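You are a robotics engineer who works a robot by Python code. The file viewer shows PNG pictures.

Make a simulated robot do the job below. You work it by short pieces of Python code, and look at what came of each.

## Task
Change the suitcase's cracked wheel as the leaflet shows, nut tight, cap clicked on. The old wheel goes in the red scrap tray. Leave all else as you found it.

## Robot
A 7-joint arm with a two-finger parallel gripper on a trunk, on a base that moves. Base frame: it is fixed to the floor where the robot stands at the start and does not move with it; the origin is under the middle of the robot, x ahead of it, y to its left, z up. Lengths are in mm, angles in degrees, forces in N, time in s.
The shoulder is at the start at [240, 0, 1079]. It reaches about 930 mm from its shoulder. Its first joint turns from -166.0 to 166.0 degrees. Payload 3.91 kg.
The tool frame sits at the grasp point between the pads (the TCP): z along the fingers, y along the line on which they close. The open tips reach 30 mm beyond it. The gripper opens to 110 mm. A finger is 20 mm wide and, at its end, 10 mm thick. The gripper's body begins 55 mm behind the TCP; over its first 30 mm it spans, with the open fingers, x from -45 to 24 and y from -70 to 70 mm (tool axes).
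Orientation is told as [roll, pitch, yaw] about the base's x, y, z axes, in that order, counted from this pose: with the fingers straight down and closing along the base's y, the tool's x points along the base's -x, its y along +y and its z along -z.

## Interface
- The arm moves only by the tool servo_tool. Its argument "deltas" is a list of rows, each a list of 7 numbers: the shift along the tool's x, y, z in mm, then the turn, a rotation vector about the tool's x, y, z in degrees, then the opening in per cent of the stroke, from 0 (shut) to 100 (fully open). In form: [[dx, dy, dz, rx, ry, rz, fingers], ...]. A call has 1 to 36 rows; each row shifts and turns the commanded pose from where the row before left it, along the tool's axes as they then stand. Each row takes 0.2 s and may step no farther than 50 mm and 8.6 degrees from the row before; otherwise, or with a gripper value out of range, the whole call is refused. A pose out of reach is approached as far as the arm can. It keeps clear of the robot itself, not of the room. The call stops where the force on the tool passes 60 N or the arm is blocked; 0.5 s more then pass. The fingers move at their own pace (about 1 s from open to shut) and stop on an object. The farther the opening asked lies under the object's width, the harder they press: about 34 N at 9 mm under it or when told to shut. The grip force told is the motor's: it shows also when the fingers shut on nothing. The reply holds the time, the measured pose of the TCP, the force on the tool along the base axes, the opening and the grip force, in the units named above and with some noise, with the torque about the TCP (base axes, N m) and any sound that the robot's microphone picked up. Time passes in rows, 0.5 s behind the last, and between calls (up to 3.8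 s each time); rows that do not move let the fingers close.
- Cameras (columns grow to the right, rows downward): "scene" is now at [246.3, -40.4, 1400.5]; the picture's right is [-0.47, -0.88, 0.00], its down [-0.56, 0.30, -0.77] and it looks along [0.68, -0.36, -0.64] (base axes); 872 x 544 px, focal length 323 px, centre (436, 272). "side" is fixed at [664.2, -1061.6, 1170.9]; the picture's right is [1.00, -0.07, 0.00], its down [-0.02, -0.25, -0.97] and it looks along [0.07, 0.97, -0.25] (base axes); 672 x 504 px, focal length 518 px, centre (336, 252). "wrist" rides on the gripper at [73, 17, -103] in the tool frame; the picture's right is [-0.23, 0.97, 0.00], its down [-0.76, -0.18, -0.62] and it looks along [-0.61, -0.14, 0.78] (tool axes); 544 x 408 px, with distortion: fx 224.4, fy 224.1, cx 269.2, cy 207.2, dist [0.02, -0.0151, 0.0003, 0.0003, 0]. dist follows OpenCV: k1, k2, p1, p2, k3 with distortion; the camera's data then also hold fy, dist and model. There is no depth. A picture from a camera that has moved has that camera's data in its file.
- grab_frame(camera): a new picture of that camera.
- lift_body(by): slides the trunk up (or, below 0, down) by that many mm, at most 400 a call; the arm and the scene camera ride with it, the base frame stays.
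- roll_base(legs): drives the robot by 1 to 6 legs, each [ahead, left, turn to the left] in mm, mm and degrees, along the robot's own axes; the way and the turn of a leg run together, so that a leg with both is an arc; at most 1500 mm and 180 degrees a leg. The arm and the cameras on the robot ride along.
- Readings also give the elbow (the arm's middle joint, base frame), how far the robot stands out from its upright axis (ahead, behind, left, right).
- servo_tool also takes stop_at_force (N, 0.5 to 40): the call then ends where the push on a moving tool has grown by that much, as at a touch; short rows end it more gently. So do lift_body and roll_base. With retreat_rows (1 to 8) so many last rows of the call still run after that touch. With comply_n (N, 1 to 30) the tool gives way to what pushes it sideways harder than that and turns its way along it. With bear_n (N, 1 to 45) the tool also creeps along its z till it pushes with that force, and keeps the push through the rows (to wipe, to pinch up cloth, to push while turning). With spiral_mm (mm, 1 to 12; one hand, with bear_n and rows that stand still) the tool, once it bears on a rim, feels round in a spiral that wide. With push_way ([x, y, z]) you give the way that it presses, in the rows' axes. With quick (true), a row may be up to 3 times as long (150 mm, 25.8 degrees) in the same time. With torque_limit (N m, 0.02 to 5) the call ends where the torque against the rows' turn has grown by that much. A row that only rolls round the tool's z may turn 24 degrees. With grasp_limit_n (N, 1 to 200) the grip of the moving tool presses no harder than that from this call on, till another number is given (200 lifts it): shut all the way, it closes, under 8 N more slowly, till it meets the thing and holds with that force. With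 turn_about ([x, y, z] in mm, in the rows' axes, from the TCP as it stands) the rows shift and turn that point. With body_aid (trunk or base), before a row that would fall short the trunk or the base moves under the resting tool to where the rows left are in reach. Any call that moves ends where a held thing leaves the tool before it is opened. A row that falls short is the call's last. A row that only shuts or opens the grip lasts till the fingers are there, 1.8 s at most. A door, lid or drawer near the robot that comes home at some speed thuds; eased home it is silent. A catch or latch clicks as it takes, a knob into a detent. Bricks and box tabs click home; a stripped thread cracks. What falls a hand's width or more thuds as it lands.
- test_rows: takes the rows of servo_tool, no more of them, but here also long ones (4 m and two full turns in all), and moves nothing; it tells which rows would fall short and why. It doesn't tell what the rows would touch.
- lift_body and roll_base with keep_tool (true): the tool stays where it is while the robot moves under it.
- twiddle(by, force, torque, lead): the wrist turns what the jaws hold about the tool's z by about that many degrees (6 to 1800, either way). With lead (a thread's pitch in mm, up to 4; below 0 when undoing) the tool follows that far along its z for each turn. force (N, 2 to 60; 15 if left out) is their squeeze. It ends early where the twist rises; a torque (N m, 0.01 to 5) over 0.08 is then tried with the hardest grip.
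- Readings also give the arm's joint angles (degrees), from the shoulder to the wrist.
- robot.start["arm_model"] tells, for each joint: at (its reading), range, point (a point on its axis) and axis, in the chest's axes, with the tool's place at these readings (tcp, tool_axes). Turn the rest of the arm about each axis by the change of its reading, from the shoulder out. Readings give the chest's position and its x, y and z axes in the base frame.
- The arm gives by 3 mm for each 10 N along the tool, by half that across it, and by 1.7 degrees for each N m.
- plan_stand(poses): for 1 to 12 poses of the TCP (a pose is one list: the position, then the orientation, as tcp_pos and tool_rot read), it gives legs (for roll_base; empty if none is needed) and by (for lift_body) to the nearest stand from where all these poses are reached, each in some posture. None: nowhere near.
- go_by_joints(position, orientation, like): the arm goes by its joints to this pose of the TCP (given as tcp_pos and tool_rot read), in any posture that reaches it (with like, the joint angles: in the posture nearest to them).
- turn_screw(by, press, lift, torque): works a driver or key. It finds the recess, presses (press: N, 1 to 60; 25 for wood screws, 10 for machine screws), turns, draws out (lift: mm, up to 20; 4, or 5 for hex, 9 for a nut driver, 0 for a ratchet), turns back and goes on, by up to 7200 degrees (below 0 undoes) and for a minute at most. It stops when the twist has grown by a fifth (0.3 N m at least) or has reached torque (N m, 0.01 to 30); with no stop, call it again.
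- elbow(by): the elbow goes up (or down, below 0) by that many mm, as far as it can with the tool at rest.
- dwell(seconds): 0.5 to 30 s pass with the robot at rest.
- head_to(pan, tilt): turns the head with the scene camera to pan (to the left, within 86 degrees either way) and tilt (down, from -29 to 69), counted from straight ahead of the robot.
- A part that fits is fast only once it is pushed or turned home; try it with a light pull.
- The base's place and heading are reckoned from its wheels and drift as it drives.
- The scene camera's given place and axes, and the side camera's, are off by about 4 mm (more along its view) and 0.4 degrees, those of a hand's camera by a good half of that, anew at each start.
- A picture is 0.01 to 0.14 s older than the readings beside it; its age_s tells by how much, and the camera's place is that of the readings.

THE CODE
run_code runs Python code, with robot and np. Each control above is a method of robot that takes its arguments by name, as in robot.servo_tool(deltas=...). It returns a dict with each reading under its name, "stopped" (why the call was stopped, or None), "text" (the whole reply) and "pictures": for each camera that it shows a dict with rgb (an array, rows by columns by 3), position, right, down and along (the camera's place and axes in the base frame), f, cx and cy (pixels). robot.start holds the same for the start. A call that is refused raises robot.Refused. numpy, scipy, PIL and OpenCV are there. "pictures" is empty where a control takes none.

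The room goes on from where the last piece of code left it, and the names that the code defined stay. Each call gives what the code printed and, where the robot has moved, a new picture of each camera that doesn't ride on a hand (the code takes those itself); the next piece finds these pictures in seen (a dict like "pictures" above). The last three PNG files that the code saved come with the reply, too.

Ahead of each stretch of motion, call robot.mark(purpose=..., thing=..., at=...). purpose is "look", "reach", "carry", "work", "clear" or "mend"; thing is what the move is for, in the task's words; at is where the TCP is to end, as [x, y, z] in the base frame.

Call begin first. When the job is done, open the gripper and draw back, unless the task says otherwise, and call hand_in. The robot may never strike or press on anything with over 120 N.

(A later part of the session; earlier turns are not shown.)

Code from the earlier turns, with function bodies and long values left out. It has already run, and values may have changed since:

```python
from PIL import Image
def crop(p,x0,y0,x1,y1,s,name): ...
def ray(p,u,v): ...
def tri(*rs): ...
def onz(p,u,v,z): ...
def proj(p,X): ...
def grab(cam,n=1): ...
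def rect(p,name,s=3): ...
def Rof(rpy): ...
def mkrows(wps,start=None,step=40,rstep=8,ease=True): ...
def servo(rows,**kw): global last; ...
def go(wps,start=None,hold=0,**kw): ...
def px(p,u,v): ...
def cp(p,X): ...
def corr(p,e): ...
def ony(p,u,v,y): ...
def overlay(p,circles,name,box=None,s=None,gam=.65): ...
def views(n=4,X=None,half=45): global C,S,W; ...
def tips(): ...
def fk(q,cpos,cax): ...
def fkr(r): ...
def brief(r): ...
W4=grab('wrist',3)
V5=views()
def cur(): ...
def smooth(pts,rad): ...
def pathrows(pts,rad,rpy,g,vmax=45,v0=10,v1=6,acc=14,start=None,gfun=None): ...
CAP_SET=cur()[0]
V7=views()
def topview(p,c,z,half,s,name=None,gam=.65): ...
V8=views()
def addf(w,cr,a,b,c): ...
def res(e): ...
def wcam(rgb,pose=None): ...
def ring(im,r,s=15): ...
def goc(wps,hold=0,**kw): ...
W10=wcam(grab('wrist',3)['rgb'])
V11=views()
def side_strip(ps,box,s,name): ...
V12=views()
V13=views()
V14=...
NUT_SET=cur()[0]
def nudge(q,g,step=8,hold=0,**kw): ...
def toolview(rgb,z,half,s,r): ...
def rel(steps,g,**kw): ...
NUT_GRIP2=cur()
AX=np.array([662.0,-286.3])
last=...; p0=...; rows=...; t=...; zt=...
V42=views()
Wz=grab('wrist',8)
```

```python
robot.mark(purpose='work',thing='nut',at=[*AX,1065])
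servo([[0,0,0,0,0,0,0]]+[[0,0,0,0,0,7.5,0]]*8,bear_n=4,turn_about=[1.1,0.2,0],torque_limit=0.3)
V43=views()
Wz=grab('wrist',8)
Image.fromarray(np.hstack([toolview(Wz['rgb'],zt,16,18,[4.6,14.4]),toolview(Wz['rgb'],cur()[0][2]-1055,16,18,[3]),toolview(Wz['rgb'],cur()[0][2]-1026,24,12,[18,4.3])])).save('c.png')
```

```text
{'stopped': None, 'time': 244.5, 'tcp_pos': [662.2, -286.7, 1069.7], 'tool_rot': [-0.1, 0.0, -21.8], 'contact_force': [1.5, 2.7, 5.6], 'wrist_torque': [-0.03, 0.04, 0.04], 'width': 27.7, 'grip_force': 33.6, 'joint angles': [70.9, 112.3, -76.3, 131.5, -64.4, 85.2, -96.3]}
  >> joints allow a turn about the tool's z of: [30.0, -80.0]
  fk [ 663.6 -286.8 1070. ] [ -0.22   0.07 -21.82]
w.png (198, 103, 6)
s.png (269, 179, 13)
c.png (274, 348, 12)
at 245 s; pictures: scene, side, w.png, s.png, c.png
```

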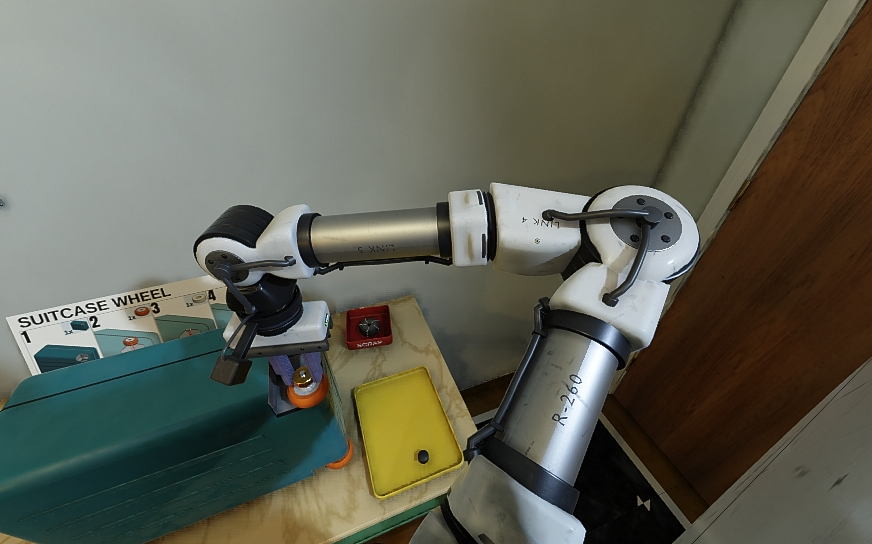

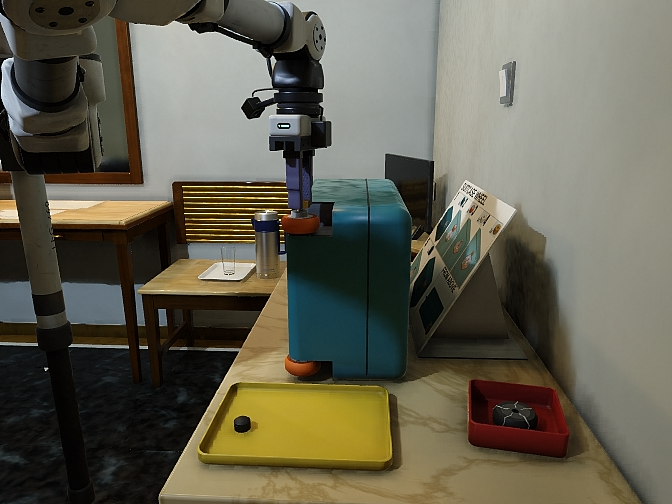

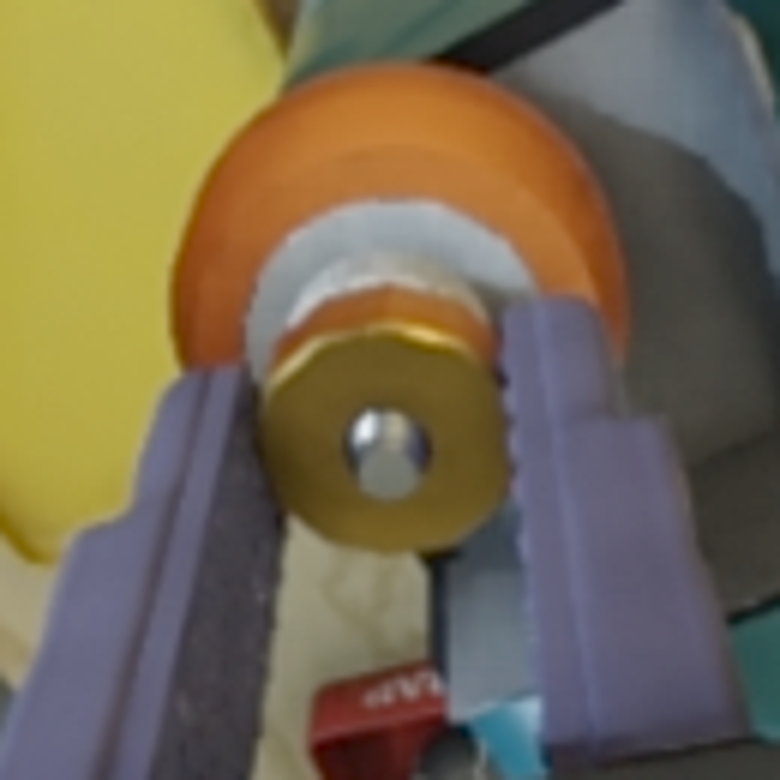

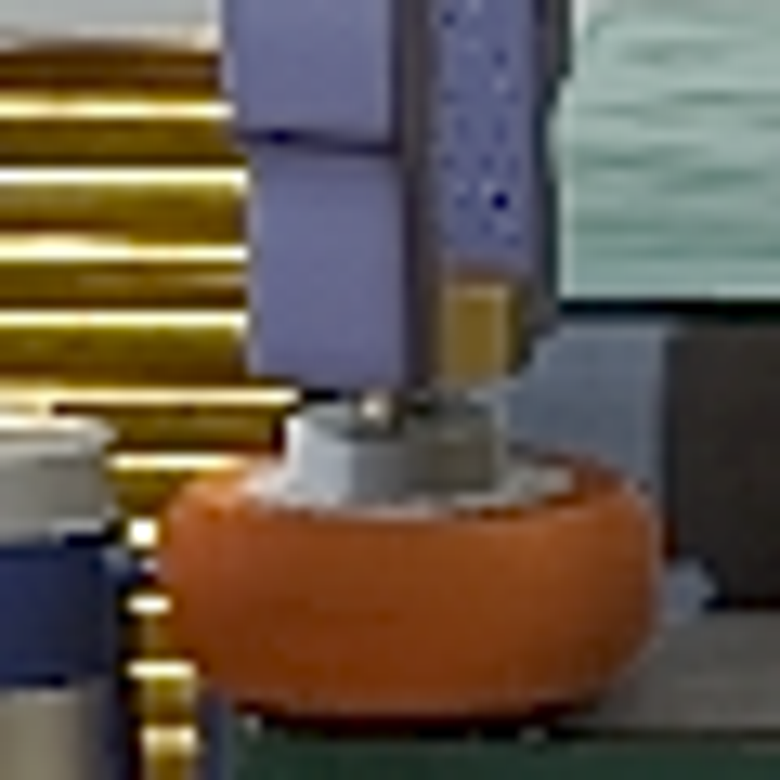

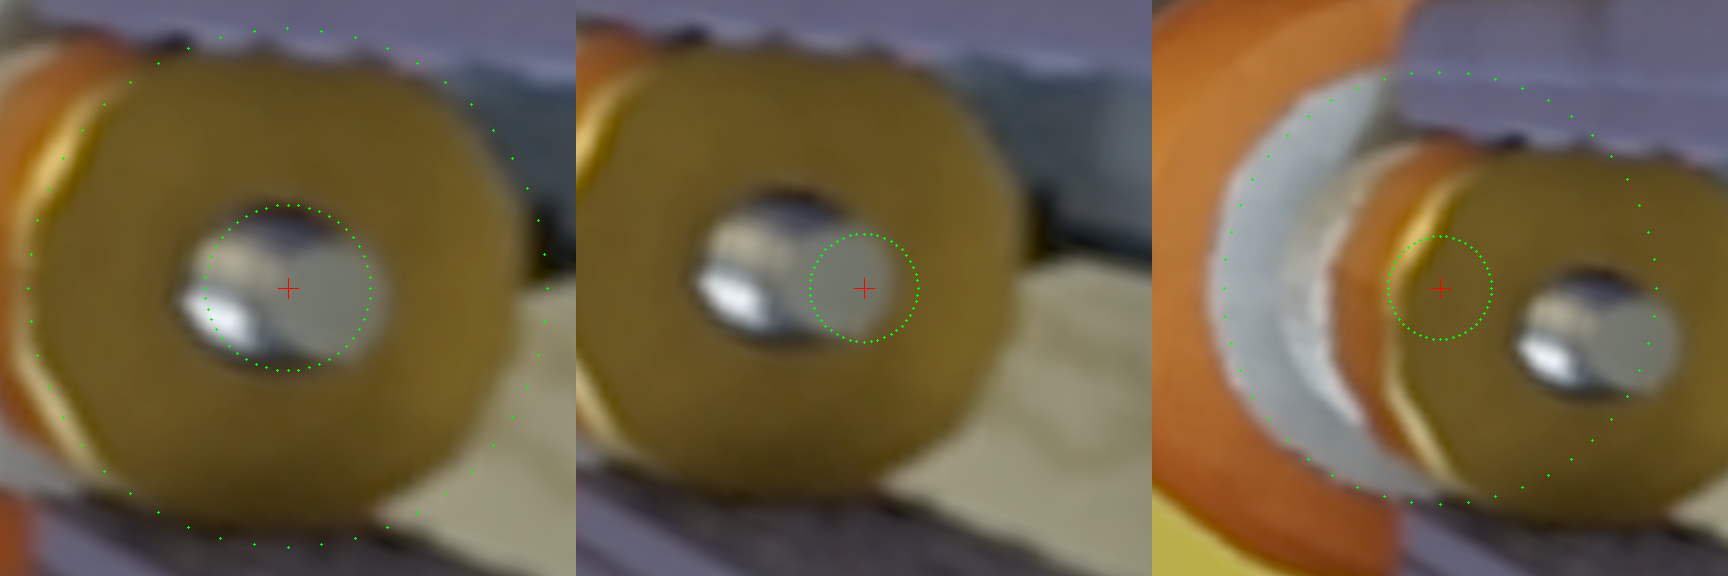

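```python
g=38/1.1
servo([[0,0,-1.2,0,0,0,0],[0,0,0,0,0,0,g],[1.0,0.4,0,0,0,-6,g]]+[[0,0,0,0,0,-12,g]]*4+[[0,0,0,0,0,-6,g]])
def nutview(name='c.png'):
    Wz=grab('wrist',6);z=cur()[0][2]
    Image.fromarray(np.hstack([toolview(Wz['rgb'],21,16,18,[4.6,14.4]),toolview(Wz['rgb'],z-1055,16,18,[3]),toolview(Wz['rgb'],z-1026,24,12,[18,4.3])])).save(name)
nutview('n.png');print(cur())
if np.linalg.norm(cur()[0][:2]-AX)<1.6:
    last=robot.twiddle(by=660,force=20,lead=1.25);brief(last)
V44=views();nutview('n2.png')
side_strip([V42[1],V44[1],V12[1],V11[1]],(284,184,316,224),12,'s2.png')
```

```text
{'stopped': None, 'time': 246.7, 'tcp_pos': [661.4, -287.1, 1070.0], 'tool_rot': [0.1, -0.2, 38.0], 'contact_force': [0.6, 0.1, -0.3], 'wrist_torque': [0.03, 0.02, 0.0], 'width': 38.6, 'grip_force': 0.1, 'joint angles': [67.3, 99.5, -71.2, 131.7, -70.3, 97.2, -151.0]}
  >> joints allow a turn about the tool's z of: [120.0, -20.0]
  fk [ 663.2 -287.  1070. ] [ 3.000e-02 -1.200e-01  3.795e+01]
(array([ 662.48, -287.04, 1070.  ]), array([ 0.065, -0.16 , 37.975]))
{'stopped': None, 'time': 300.7, 'tcp_pos': [661.6, -286.1, 1068.7], 'tool_rot': [0.0, 0.2, -23.0], 'contact_force': [0.4, 0.3, -0.3], 'wrist_torque': [-0.01, -0.03, 0.0], 'width': 44.4, 'grip_force': 0.0, 'joint angles': [63.9, 91.1, -67.4, 131.7, -73.7, 105.9, -87.0]}
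  >> mean force: [0.01, -0.38, -0.06]
  >> fingers rolled: 660.0
  >> strokes: 12
  fk [ 662.9 -286.  1070. ] [ 0.000e+00 -1.000e-02 -2.298e+01]
w.png (197, 103, 6)
s.png (269, 180, 13)
c.png (274, 348, 12)
at 301 s; pictures: scene, side, c.png, n2.png, s2.png
```

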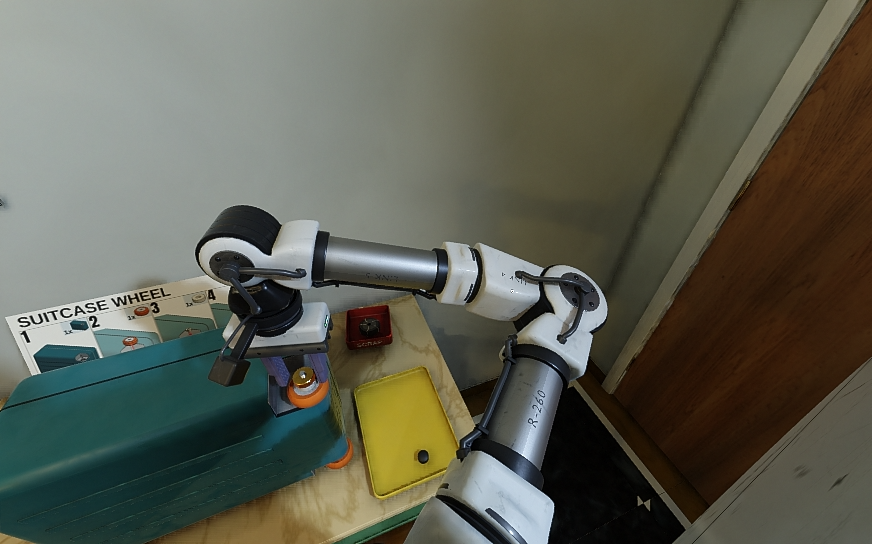

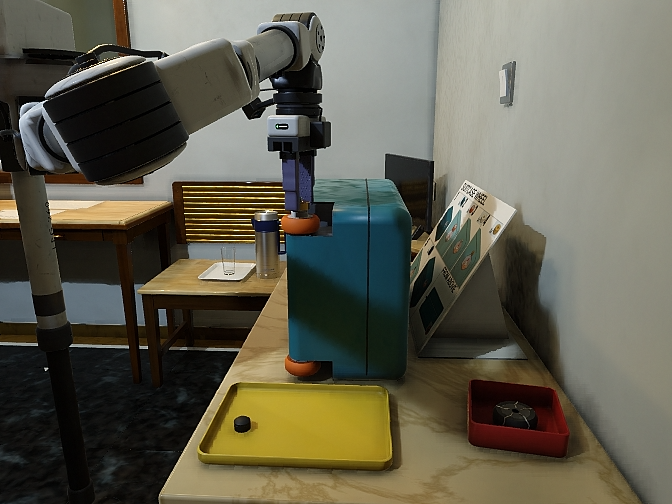

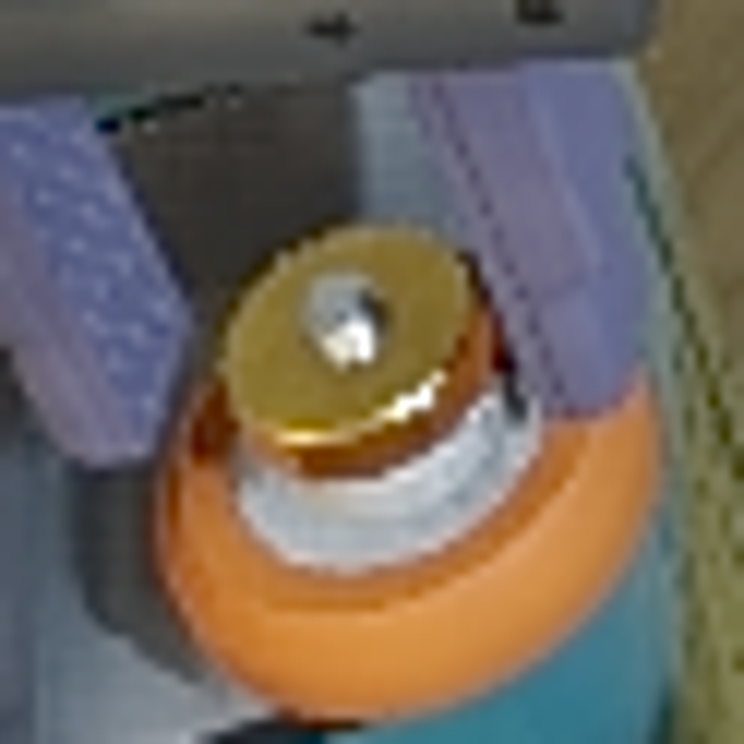

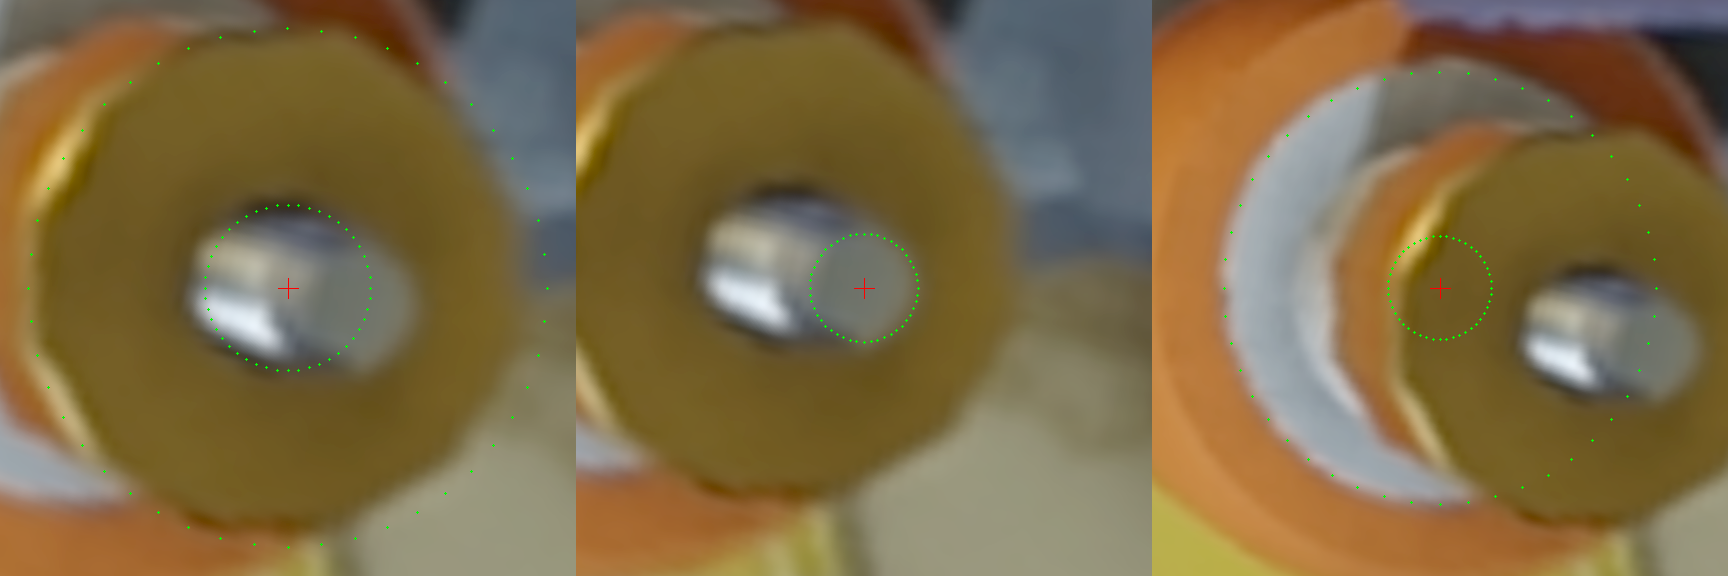

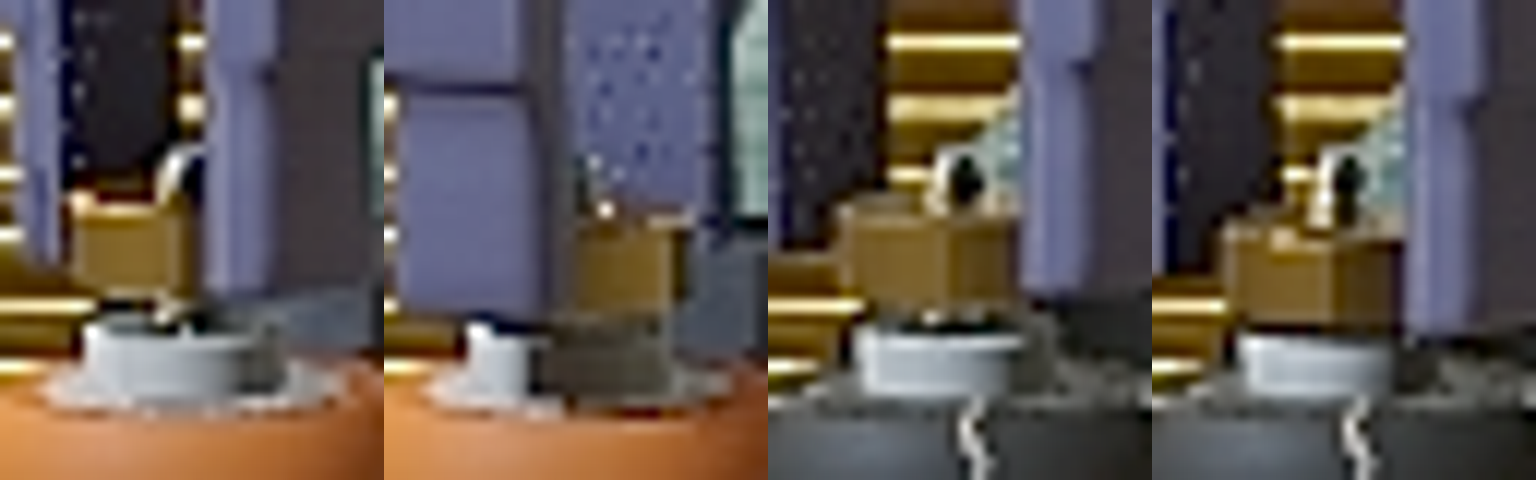

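```python
g=40/1.1
servo([[0,0,1.0,0,0,-6,g]]+[[0,0,0.3,0,0,-12,g]]*4+[[0,0,0,0,0,-6,g]])
if np.linalg.norm(cur()[0][:2]-AX)<1.7:
    last=robot.twiddle(by=840,force=20,lead=1.25);brief(last)
V45=views();nutview('n2.png')
side_strip([V44[1],V45[1],V11[1],V5[1]],(284,184,316,224),12,'s2.png')
```

```text
{'stopped': None, 'time': 302.3, 'tcp_pos': [663.9, -285.8, 1067.7], 'tool_rot': [-0.1, 0.1, 37.3], 'contact_force': [-0.2, 0.6, -0.1], 'wrist_torque': [-0.01, 0.01, -0.02], 'width': 40.3, 'grip_force': 0.0, 'joint angles': [66.2, 96.8, -70.4, 131.8, -71.7, 99.9, -149.1]}
  >> joints allow a turn about the tool's z of: [140.0, -20.0]
  fk [ 663.2 -286.8 1067.9] [-0.12  0.11 37.15]
{'stopped': 'it turns too hard, or the strokes slip, at about 0.54 N m', 'time': 361.8, 'tcp_pos': [661.7, -284.7, 1065.9], 'tool_rot': [0.0, -0.1, 9.5], 'contact_force': [0.6, 0.3, 0.0], 'wrist_torque': [-0.01, -0.02, -0.03], 'width': 44.2, 'grip_force': 0.1, 'joint angles': [63.1, 88.7, -66.6, 131.8, -74.9, 108.1, -118.9]}
  >> mean force: [-0.31, 0.15, 0.2]
  >> fingers rolled: 747.0
  >> strokes: 12
  >> stopped: it turns too hard, or the strokes slip, at about 0.54 N m
  fk [ 662.7 -285.6 1065.3] [ 0.01 -0.02  9.46]
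w.png (200, 102, 6)
s.png (269, 182, 13)
c.png (273, 349, 12)
at 362 s; pictures: scene, side, c.png, n2.png, s2.png
```

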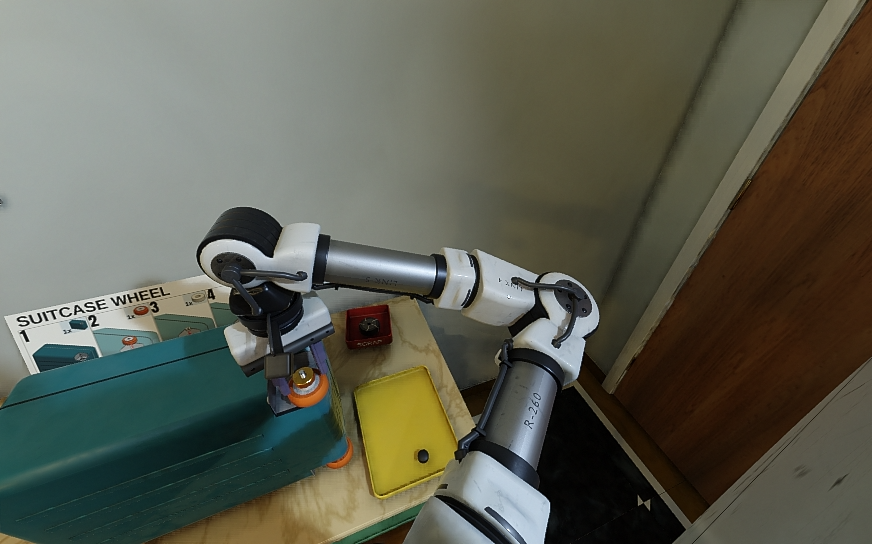

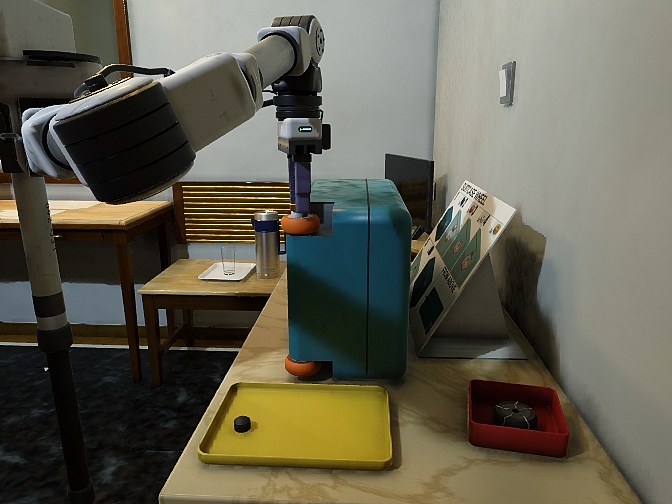

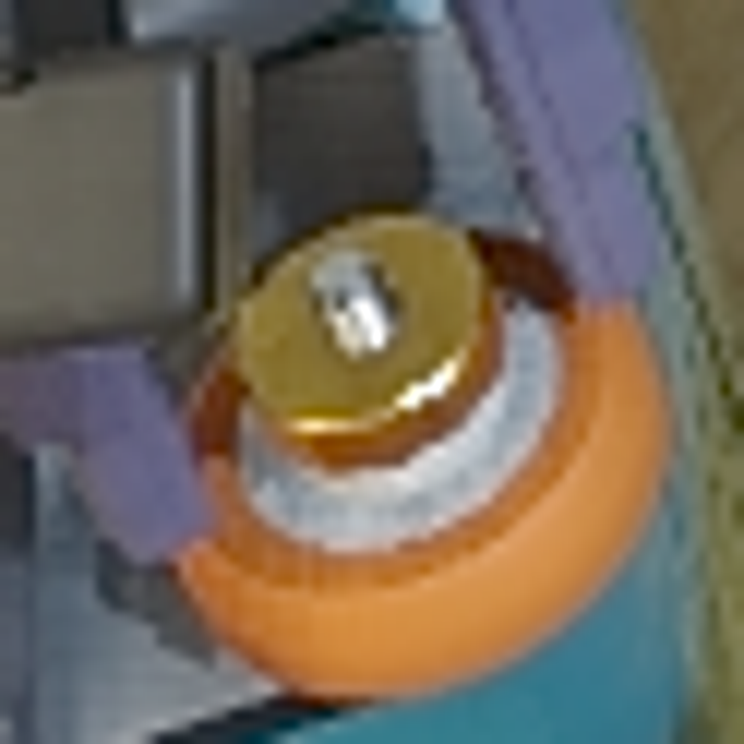

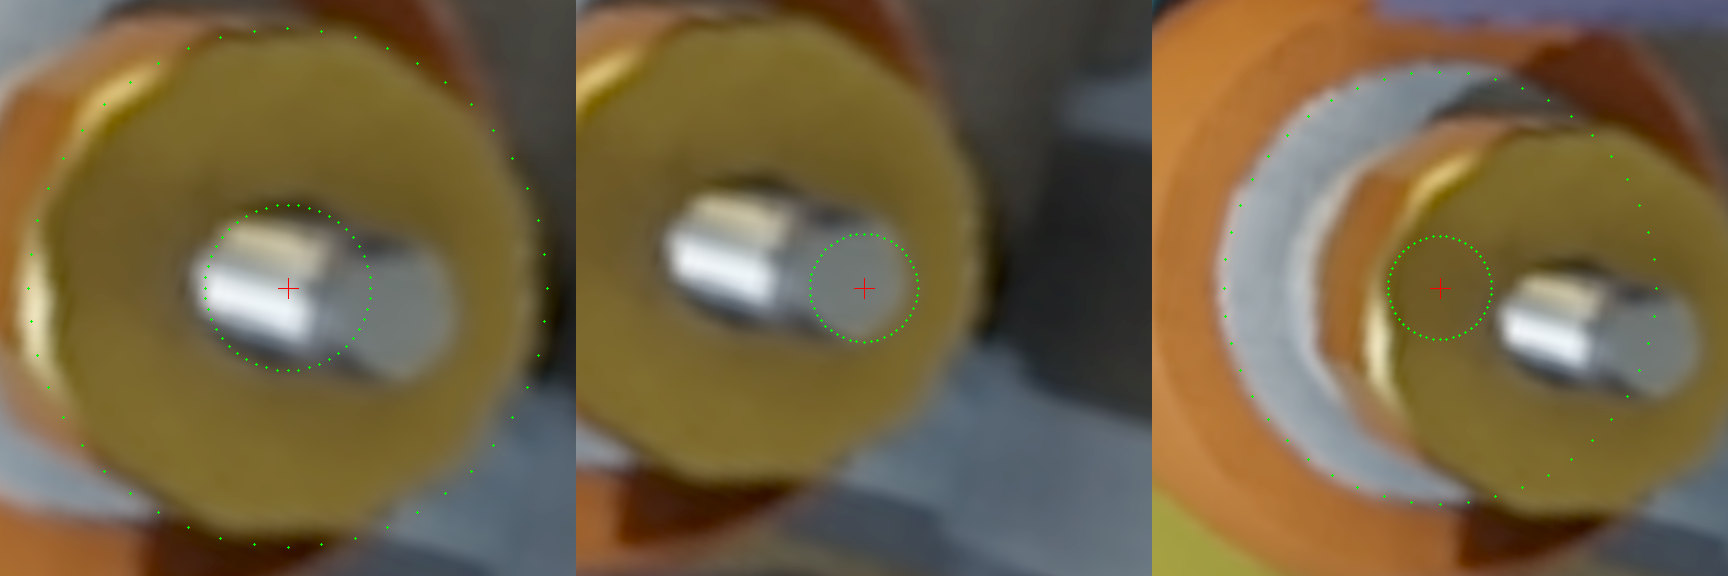

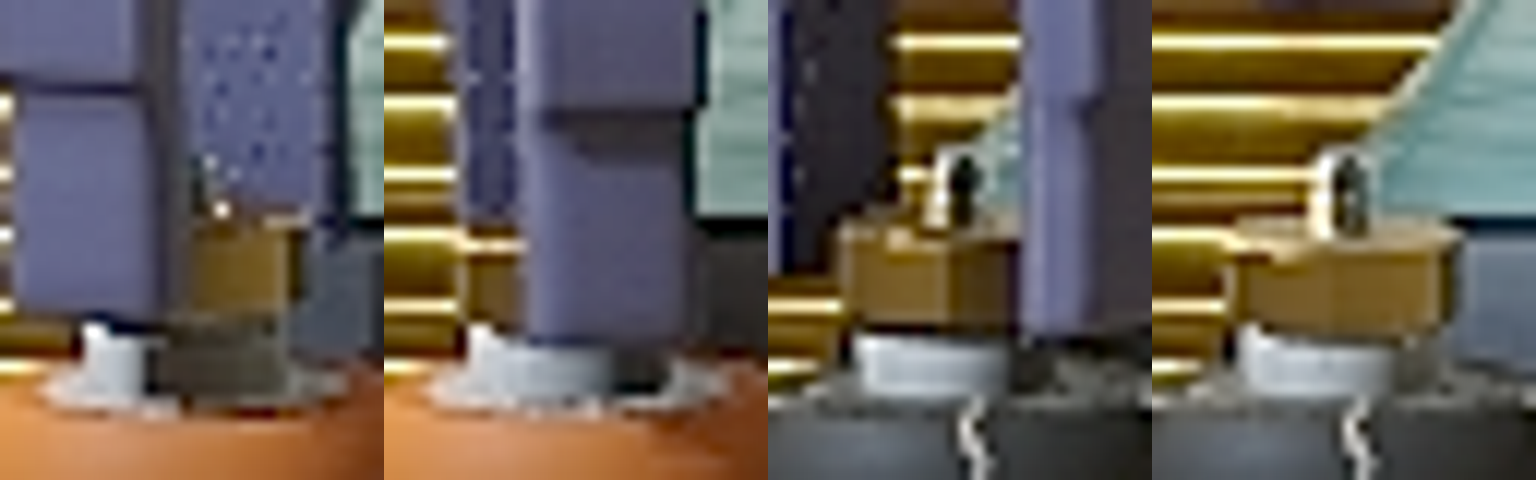

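```python
Wb=wcam(grab('wrist',6)['rgb'])
servo([[0.4,0.2,0.6,0,0,0,36/1.1],[0,0,0,0,0,0,0]])
servo([[0,0,0,0,0,0.6,0]]*25,torque_limit=0.55)
Wa=wcam(grab('wrist',6)['rgb'])
Image.fromarray(np.hstack([ring(topview(x,AX,1044.3,18,16),[14.4,4.6],16) for x in (W10,Wb,Wa)])).save('n.png')
```

```text
{'stopped': None, 'time': 363.0, 'tcp_pos': [660.3, -286.3, 1065.4], 'tool_rot': [0.0, -0.1, 9.6], 'contact_force': [-0.4, 0.9, 0.6], 'wrist_torque': [0.0, 0.02, -0.03], 'width': 28.1, 'grip_force': 34.3, 'joint angles': [63.8, 90.1, -67.2, 132.1, -74.3, 106.7, -119.3]}
  >> joints allow a turn about the tool's z of: [190.0, -50.0]
  fk [ 661.1 -285.8 1065.2] [-0.11 -0.07  9.62]
{'stopped': None, 'time': 370.7, 'tcp_pos': [662.7, -285.7, 1065.2], 'tool_rot': [-0.2, 0.0, -4.6], 'contact_force': [0.3, -0.8, 0.3], 'wrist_torque': [0.02, 0.02, 0.33], 'width': 28.9, 'grip_force': 33.7, 'joint angles': [67.1, 99.3, -71.5, 131.9, -70.7, 97.4, -108.1]}
  >> joints allow a turn about the tool's z of: [120.0, -70.0]
  fk [ 662.3 -285.9 1065. ] [-0.24 -0.02 -4.65]
at 371 s; pictures: scene, side, n.png
```

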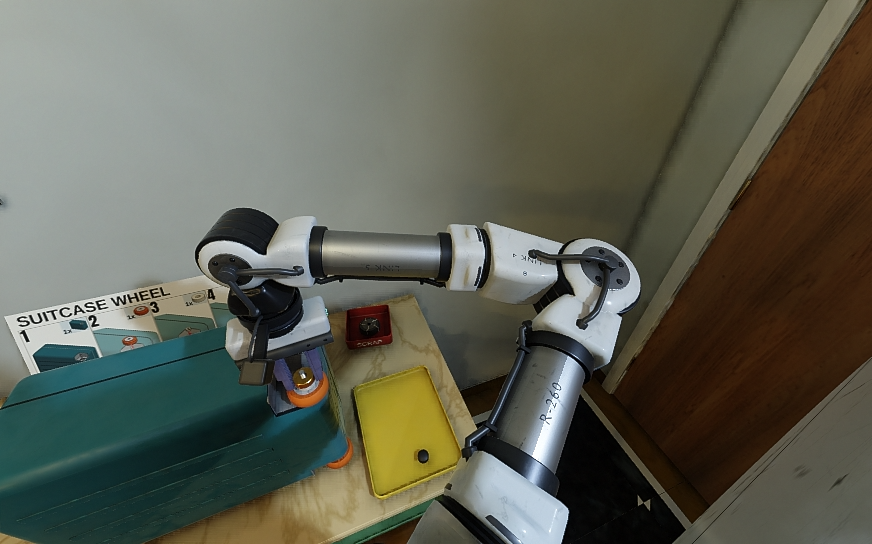

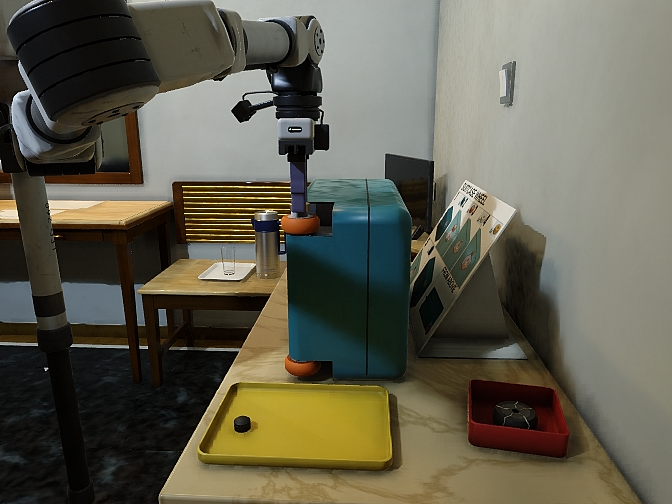

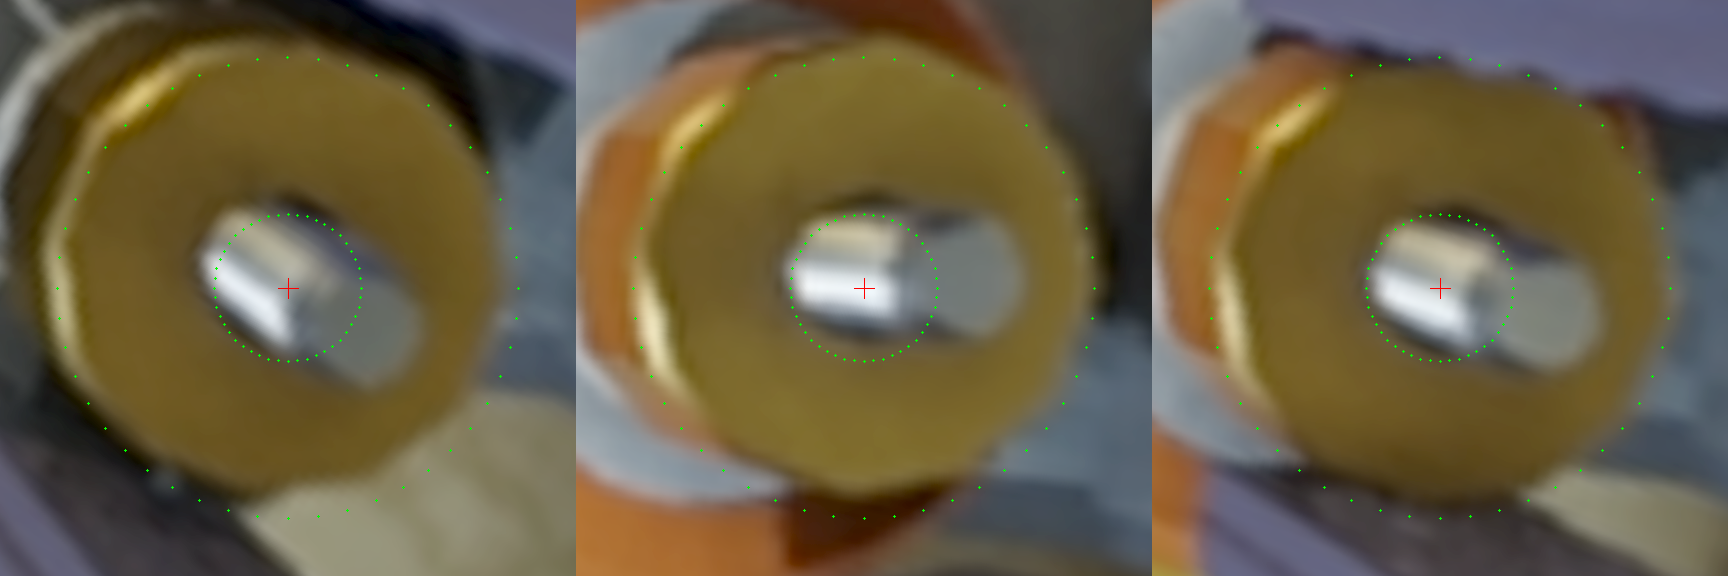

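```python
robot.mark(purpose='clear',thing='nut',at=[*AX,1095])
servo([[0,0,0,0,0,0,40/1.1]])
p0,r0=cur()
robot.mark(purpose='reach',thing='cap',at=list(CAP_SET))
rows=pathrows([[*p0[:2],1116],[CAP_SET[0]+25,CAP_SET[1],1116],[*CAP_SET[:2],900],[*CAP_SET[:2],812]],[(20,40),(90,110),50],[0,0,0],40,v1=4,v0=6)
rows+=[[0,0,1.5,0,0,0,40/1.1]]
t=robot.test_rows(deltas=rows)['text'];print(len(rows),t)
if t.startswith('every') and last['width']>35:
    servo(rows); V46=views(); print(cur())
    Image.fromarray(np.hstack([ring(topview(wcam(W['rgb']),CAP_SET,773.5,20,15),[10.7]),toolview(V7[0]['rgb'],20.2,20,15,[10.7]),toolview(V8[0]['rgb'],20.2,20,15,[10.7])])).save('c.png')
    side_strip([V7[1],S],(274,175,330,245),12,'s.png')
```

```text
{'stopped': None, 'time': 371.5, 'tcp_pos': [662.7, -285.7, 1065.2], 'tool_rot': [-0.2, 0.0, -5.2], 'contact_force': [0.3, 0.2, 0.0], 'wrist_torque': [-0.01, -0.04, 0.03], 'width': 40.2, 'grip_force': 0.1, 'joint angles': [67.1, 99.4, -71.5, 131.9, -70.6, 97.3, -107.5]}
  >> mean force: [0.35, -0.35, -0.01]
  >> joints allow a turn about the tool's z of: [120.0, -70.0]
  fk [ 662.1 -285.5 1065.3] [-0.2  -0.01 -5.25]
15 every row is in reach
{'stopped': None, 'time': 375.0, 'tcp_pos': [578.1, -430.6, 809.2], 'tool_rot': [0.3, 0.0, -0.3], 'contact_force': [0.9, 0.2, -0.9], 'wrist_torque': [0.01, 0.02, 0.02], 'width': 40.2, 'grip_force': 0.0, 'joint angles': [100.5, 82.8, -112.9, 139.1, -112.2, 80.7, -138.2]}
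  >> joints allow a turn about the tool's z of: [330.0, -40.0]
  fk [ 579.1 -431.4  810.2] [ 0.17 -0.12 -0.25]
w.png (198, 102, 6)
s.png (207, 385, 11)
c.png (398, 431, 17)
(array([ 578.7 , -431.08,  809.8 ]), array([ 0.235, -0.06 , -0.275]))
at 375 s; pictures: scene, side, w.png, c.png, s.png
```

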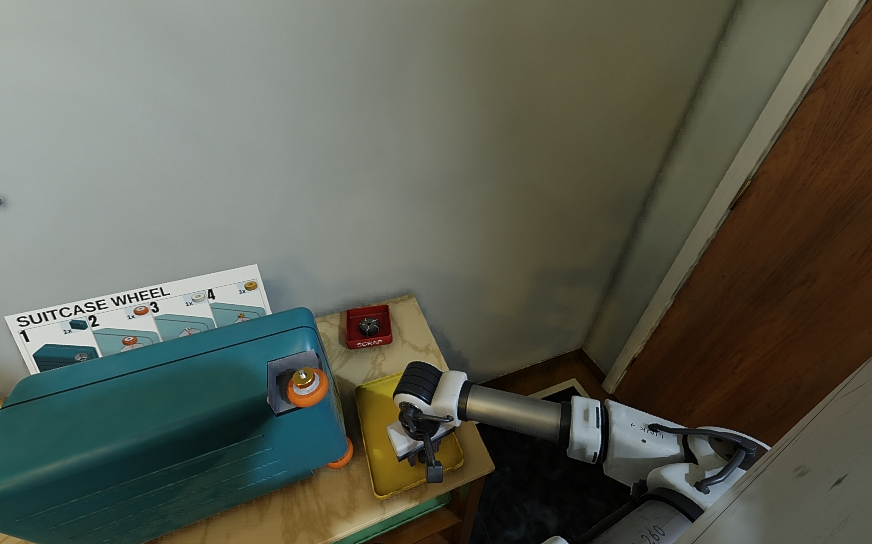

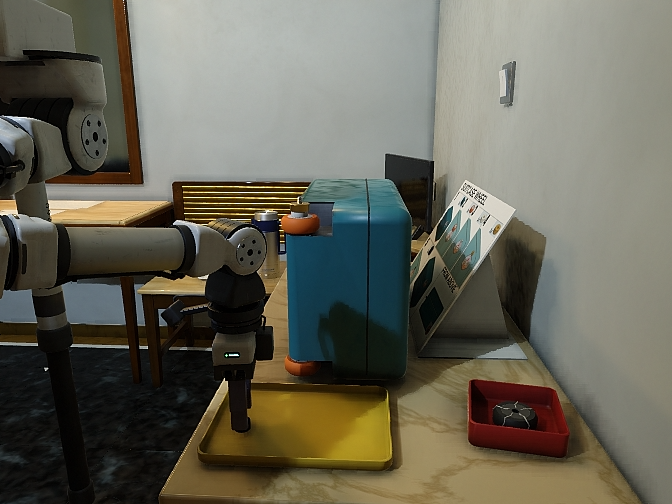

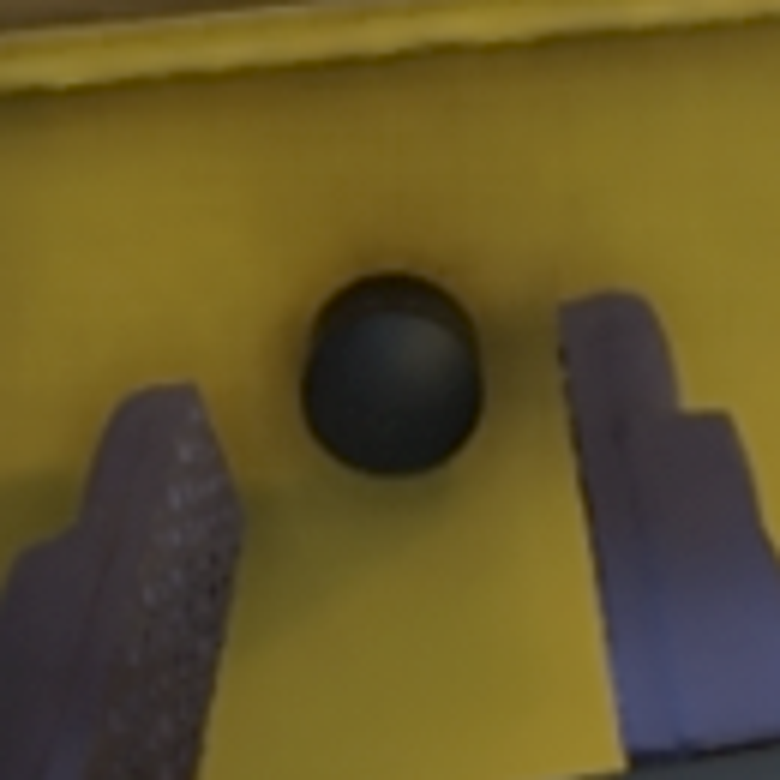

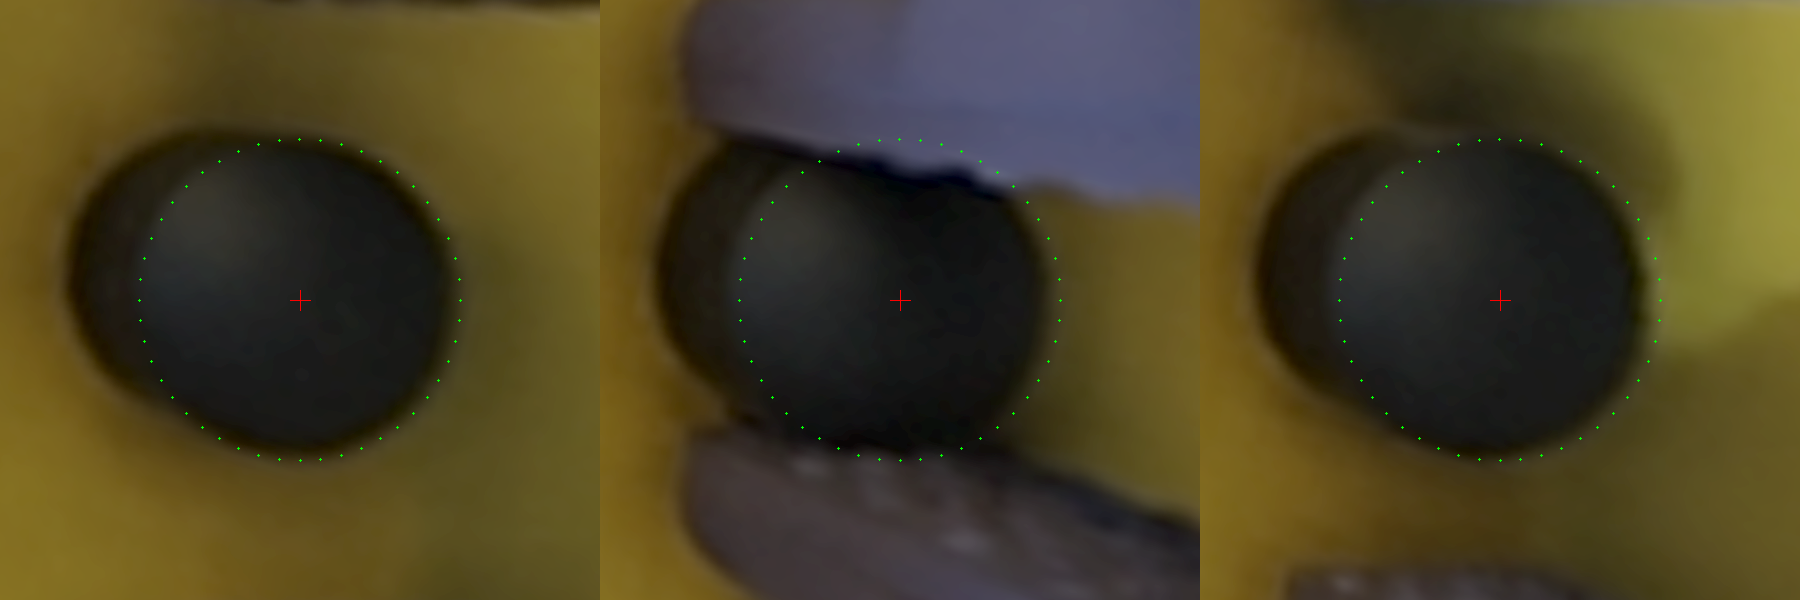

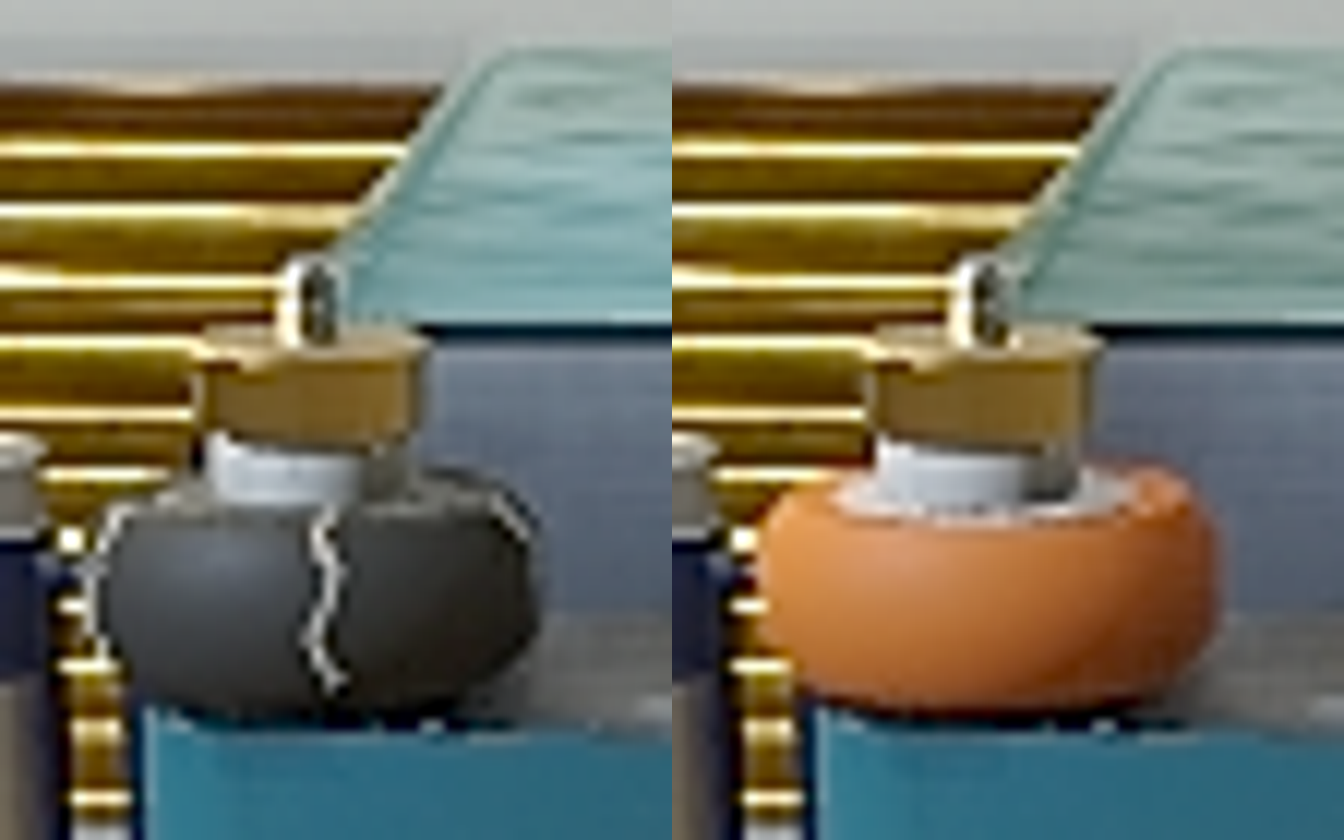

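```python
nudge([579.2,-431.5,795.0],30,6)
servo([[0,0,0,0,0,0,0]]*2)
CAP_GRIP2=cur();W47=grab('wrist',3)
AX=np.array([662.0,-286.0])
if 19<last['width']<23:
    robot.mark(purpose='carry',thing='cap',at=[*AX,1078])
    p0,r0=cur()
    rows=pathrows([[*p0[:2],900],[615,-415,1120],[*AX,1120],[*AX,1093]],[50,(90,70),(45,20)],[r0[0],r0[1],0],0,v1=3,acc=12)
    rows+=[[0,0,1.5,0,0,0,0]]
    t=robot.test_rows(deltas=rows)['text'];print(len(rows),t)
    if t.startswith('every'):
        servo(rows); V48=views(); print(cur())
        zc=CAP_GRIP2[0][2]-773.5
        Image.fromarray(np.hstack([toolview(W['rgb'],zc,20,15,[10.7]),toolview(W['rgb'],cur()[0][2]-1026,20,15,[4.3,18]),toolview(W['rgb'],cur()[0][2]-1044.3,20,15,[4.6,14.4])])).save('w2.png')
        Image.fromarray(np.hstack([toolview(V5[0]['rgb'],20.2,20,15,[10.7]),toolview(W4['rgb'],1076.3-1026,20,15,[4.3,18]),toolview(W4['rgb'],1076.3-1044.3,20,15,[4.6,14.4])])).save('w3.png')
        side_strip([V5[1],S],(274,170,330,240),10,'s2.png')
```

```text
{'stopped': None, 'time': 376.0, 'tcp_pos': [579.8, -431.6, 795.4], 'tool_rot': [0.4, 0.0, -0.3], 'contact_force': [0.0, -0.3, -0.4], 'wrist_torque': [-0.02, -0.02, 0.0], 'width': 29.9, 'grip_force': 0.1, 'joint angles': [100.0, 81.9, -115.2, 137.9, -114.3, 79.5, -138.2]}
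  >> joints allow a turn about the tool's z of: [330.0, -40.0]
  fk [ 579.8 -430.5  795. ] [ 0.26 -0.08 -0.18]
{'stopped': None, 'time': 376.9, 'tcp_pos': [579.8, -431.5, 795.4], 'tool_rot': [0.4, 0.0, -0.3], 'contact_force': [-0.4, -0.4, 0.2], 'wrist_torque': [-0.01, -0.01, -0.02], 'width': 21.1, 'grip_force': 33.5, 'joint angles': [100.0, 82.0, -115.2, 137.9, -114.3, 79.5, -138.1]}
  >> mean force: [0.01, 0.04, -0.14]
  >> joints allow a turn about the tool's z of: [330.0, -40.0]
  fk [ 579.7 -431.   795.1] [ 0.16 -0.06 -0.28]
15 every row is in reach
{'stopped': None, 'time': 380.3, 'tcp_pos': [660.7, -285.7, 1092.3], 'tool_rot': [0.2, -0.2, 0.3], 'contact_force': [0.7, 0.4, -0.3], 'wrist_torque': [0.02, 0.07, 0.01], 'width': 21.1, 'grip_force': 34.6, 'joint angles': [69.7, 107.5, -70.3, 130.2, -64.1, 92.7, -116.2]}
  >> joints allow a turn about the tool's z of: [50.0, -60.0]
  fk [ 661.4 -285.5 1092.1] [ 0.19 -0.17  0.15]
w.png (197, 103, 6)
s.png (267, 163, 12)
c.png (268, 338, 12)
(array([ 661.12, -285.58, 1092.18]), array([ 0.195, -0.185,  0.225]))
at 380 s; pictures: scene, side, w2.png, w3.png, s2.png
```

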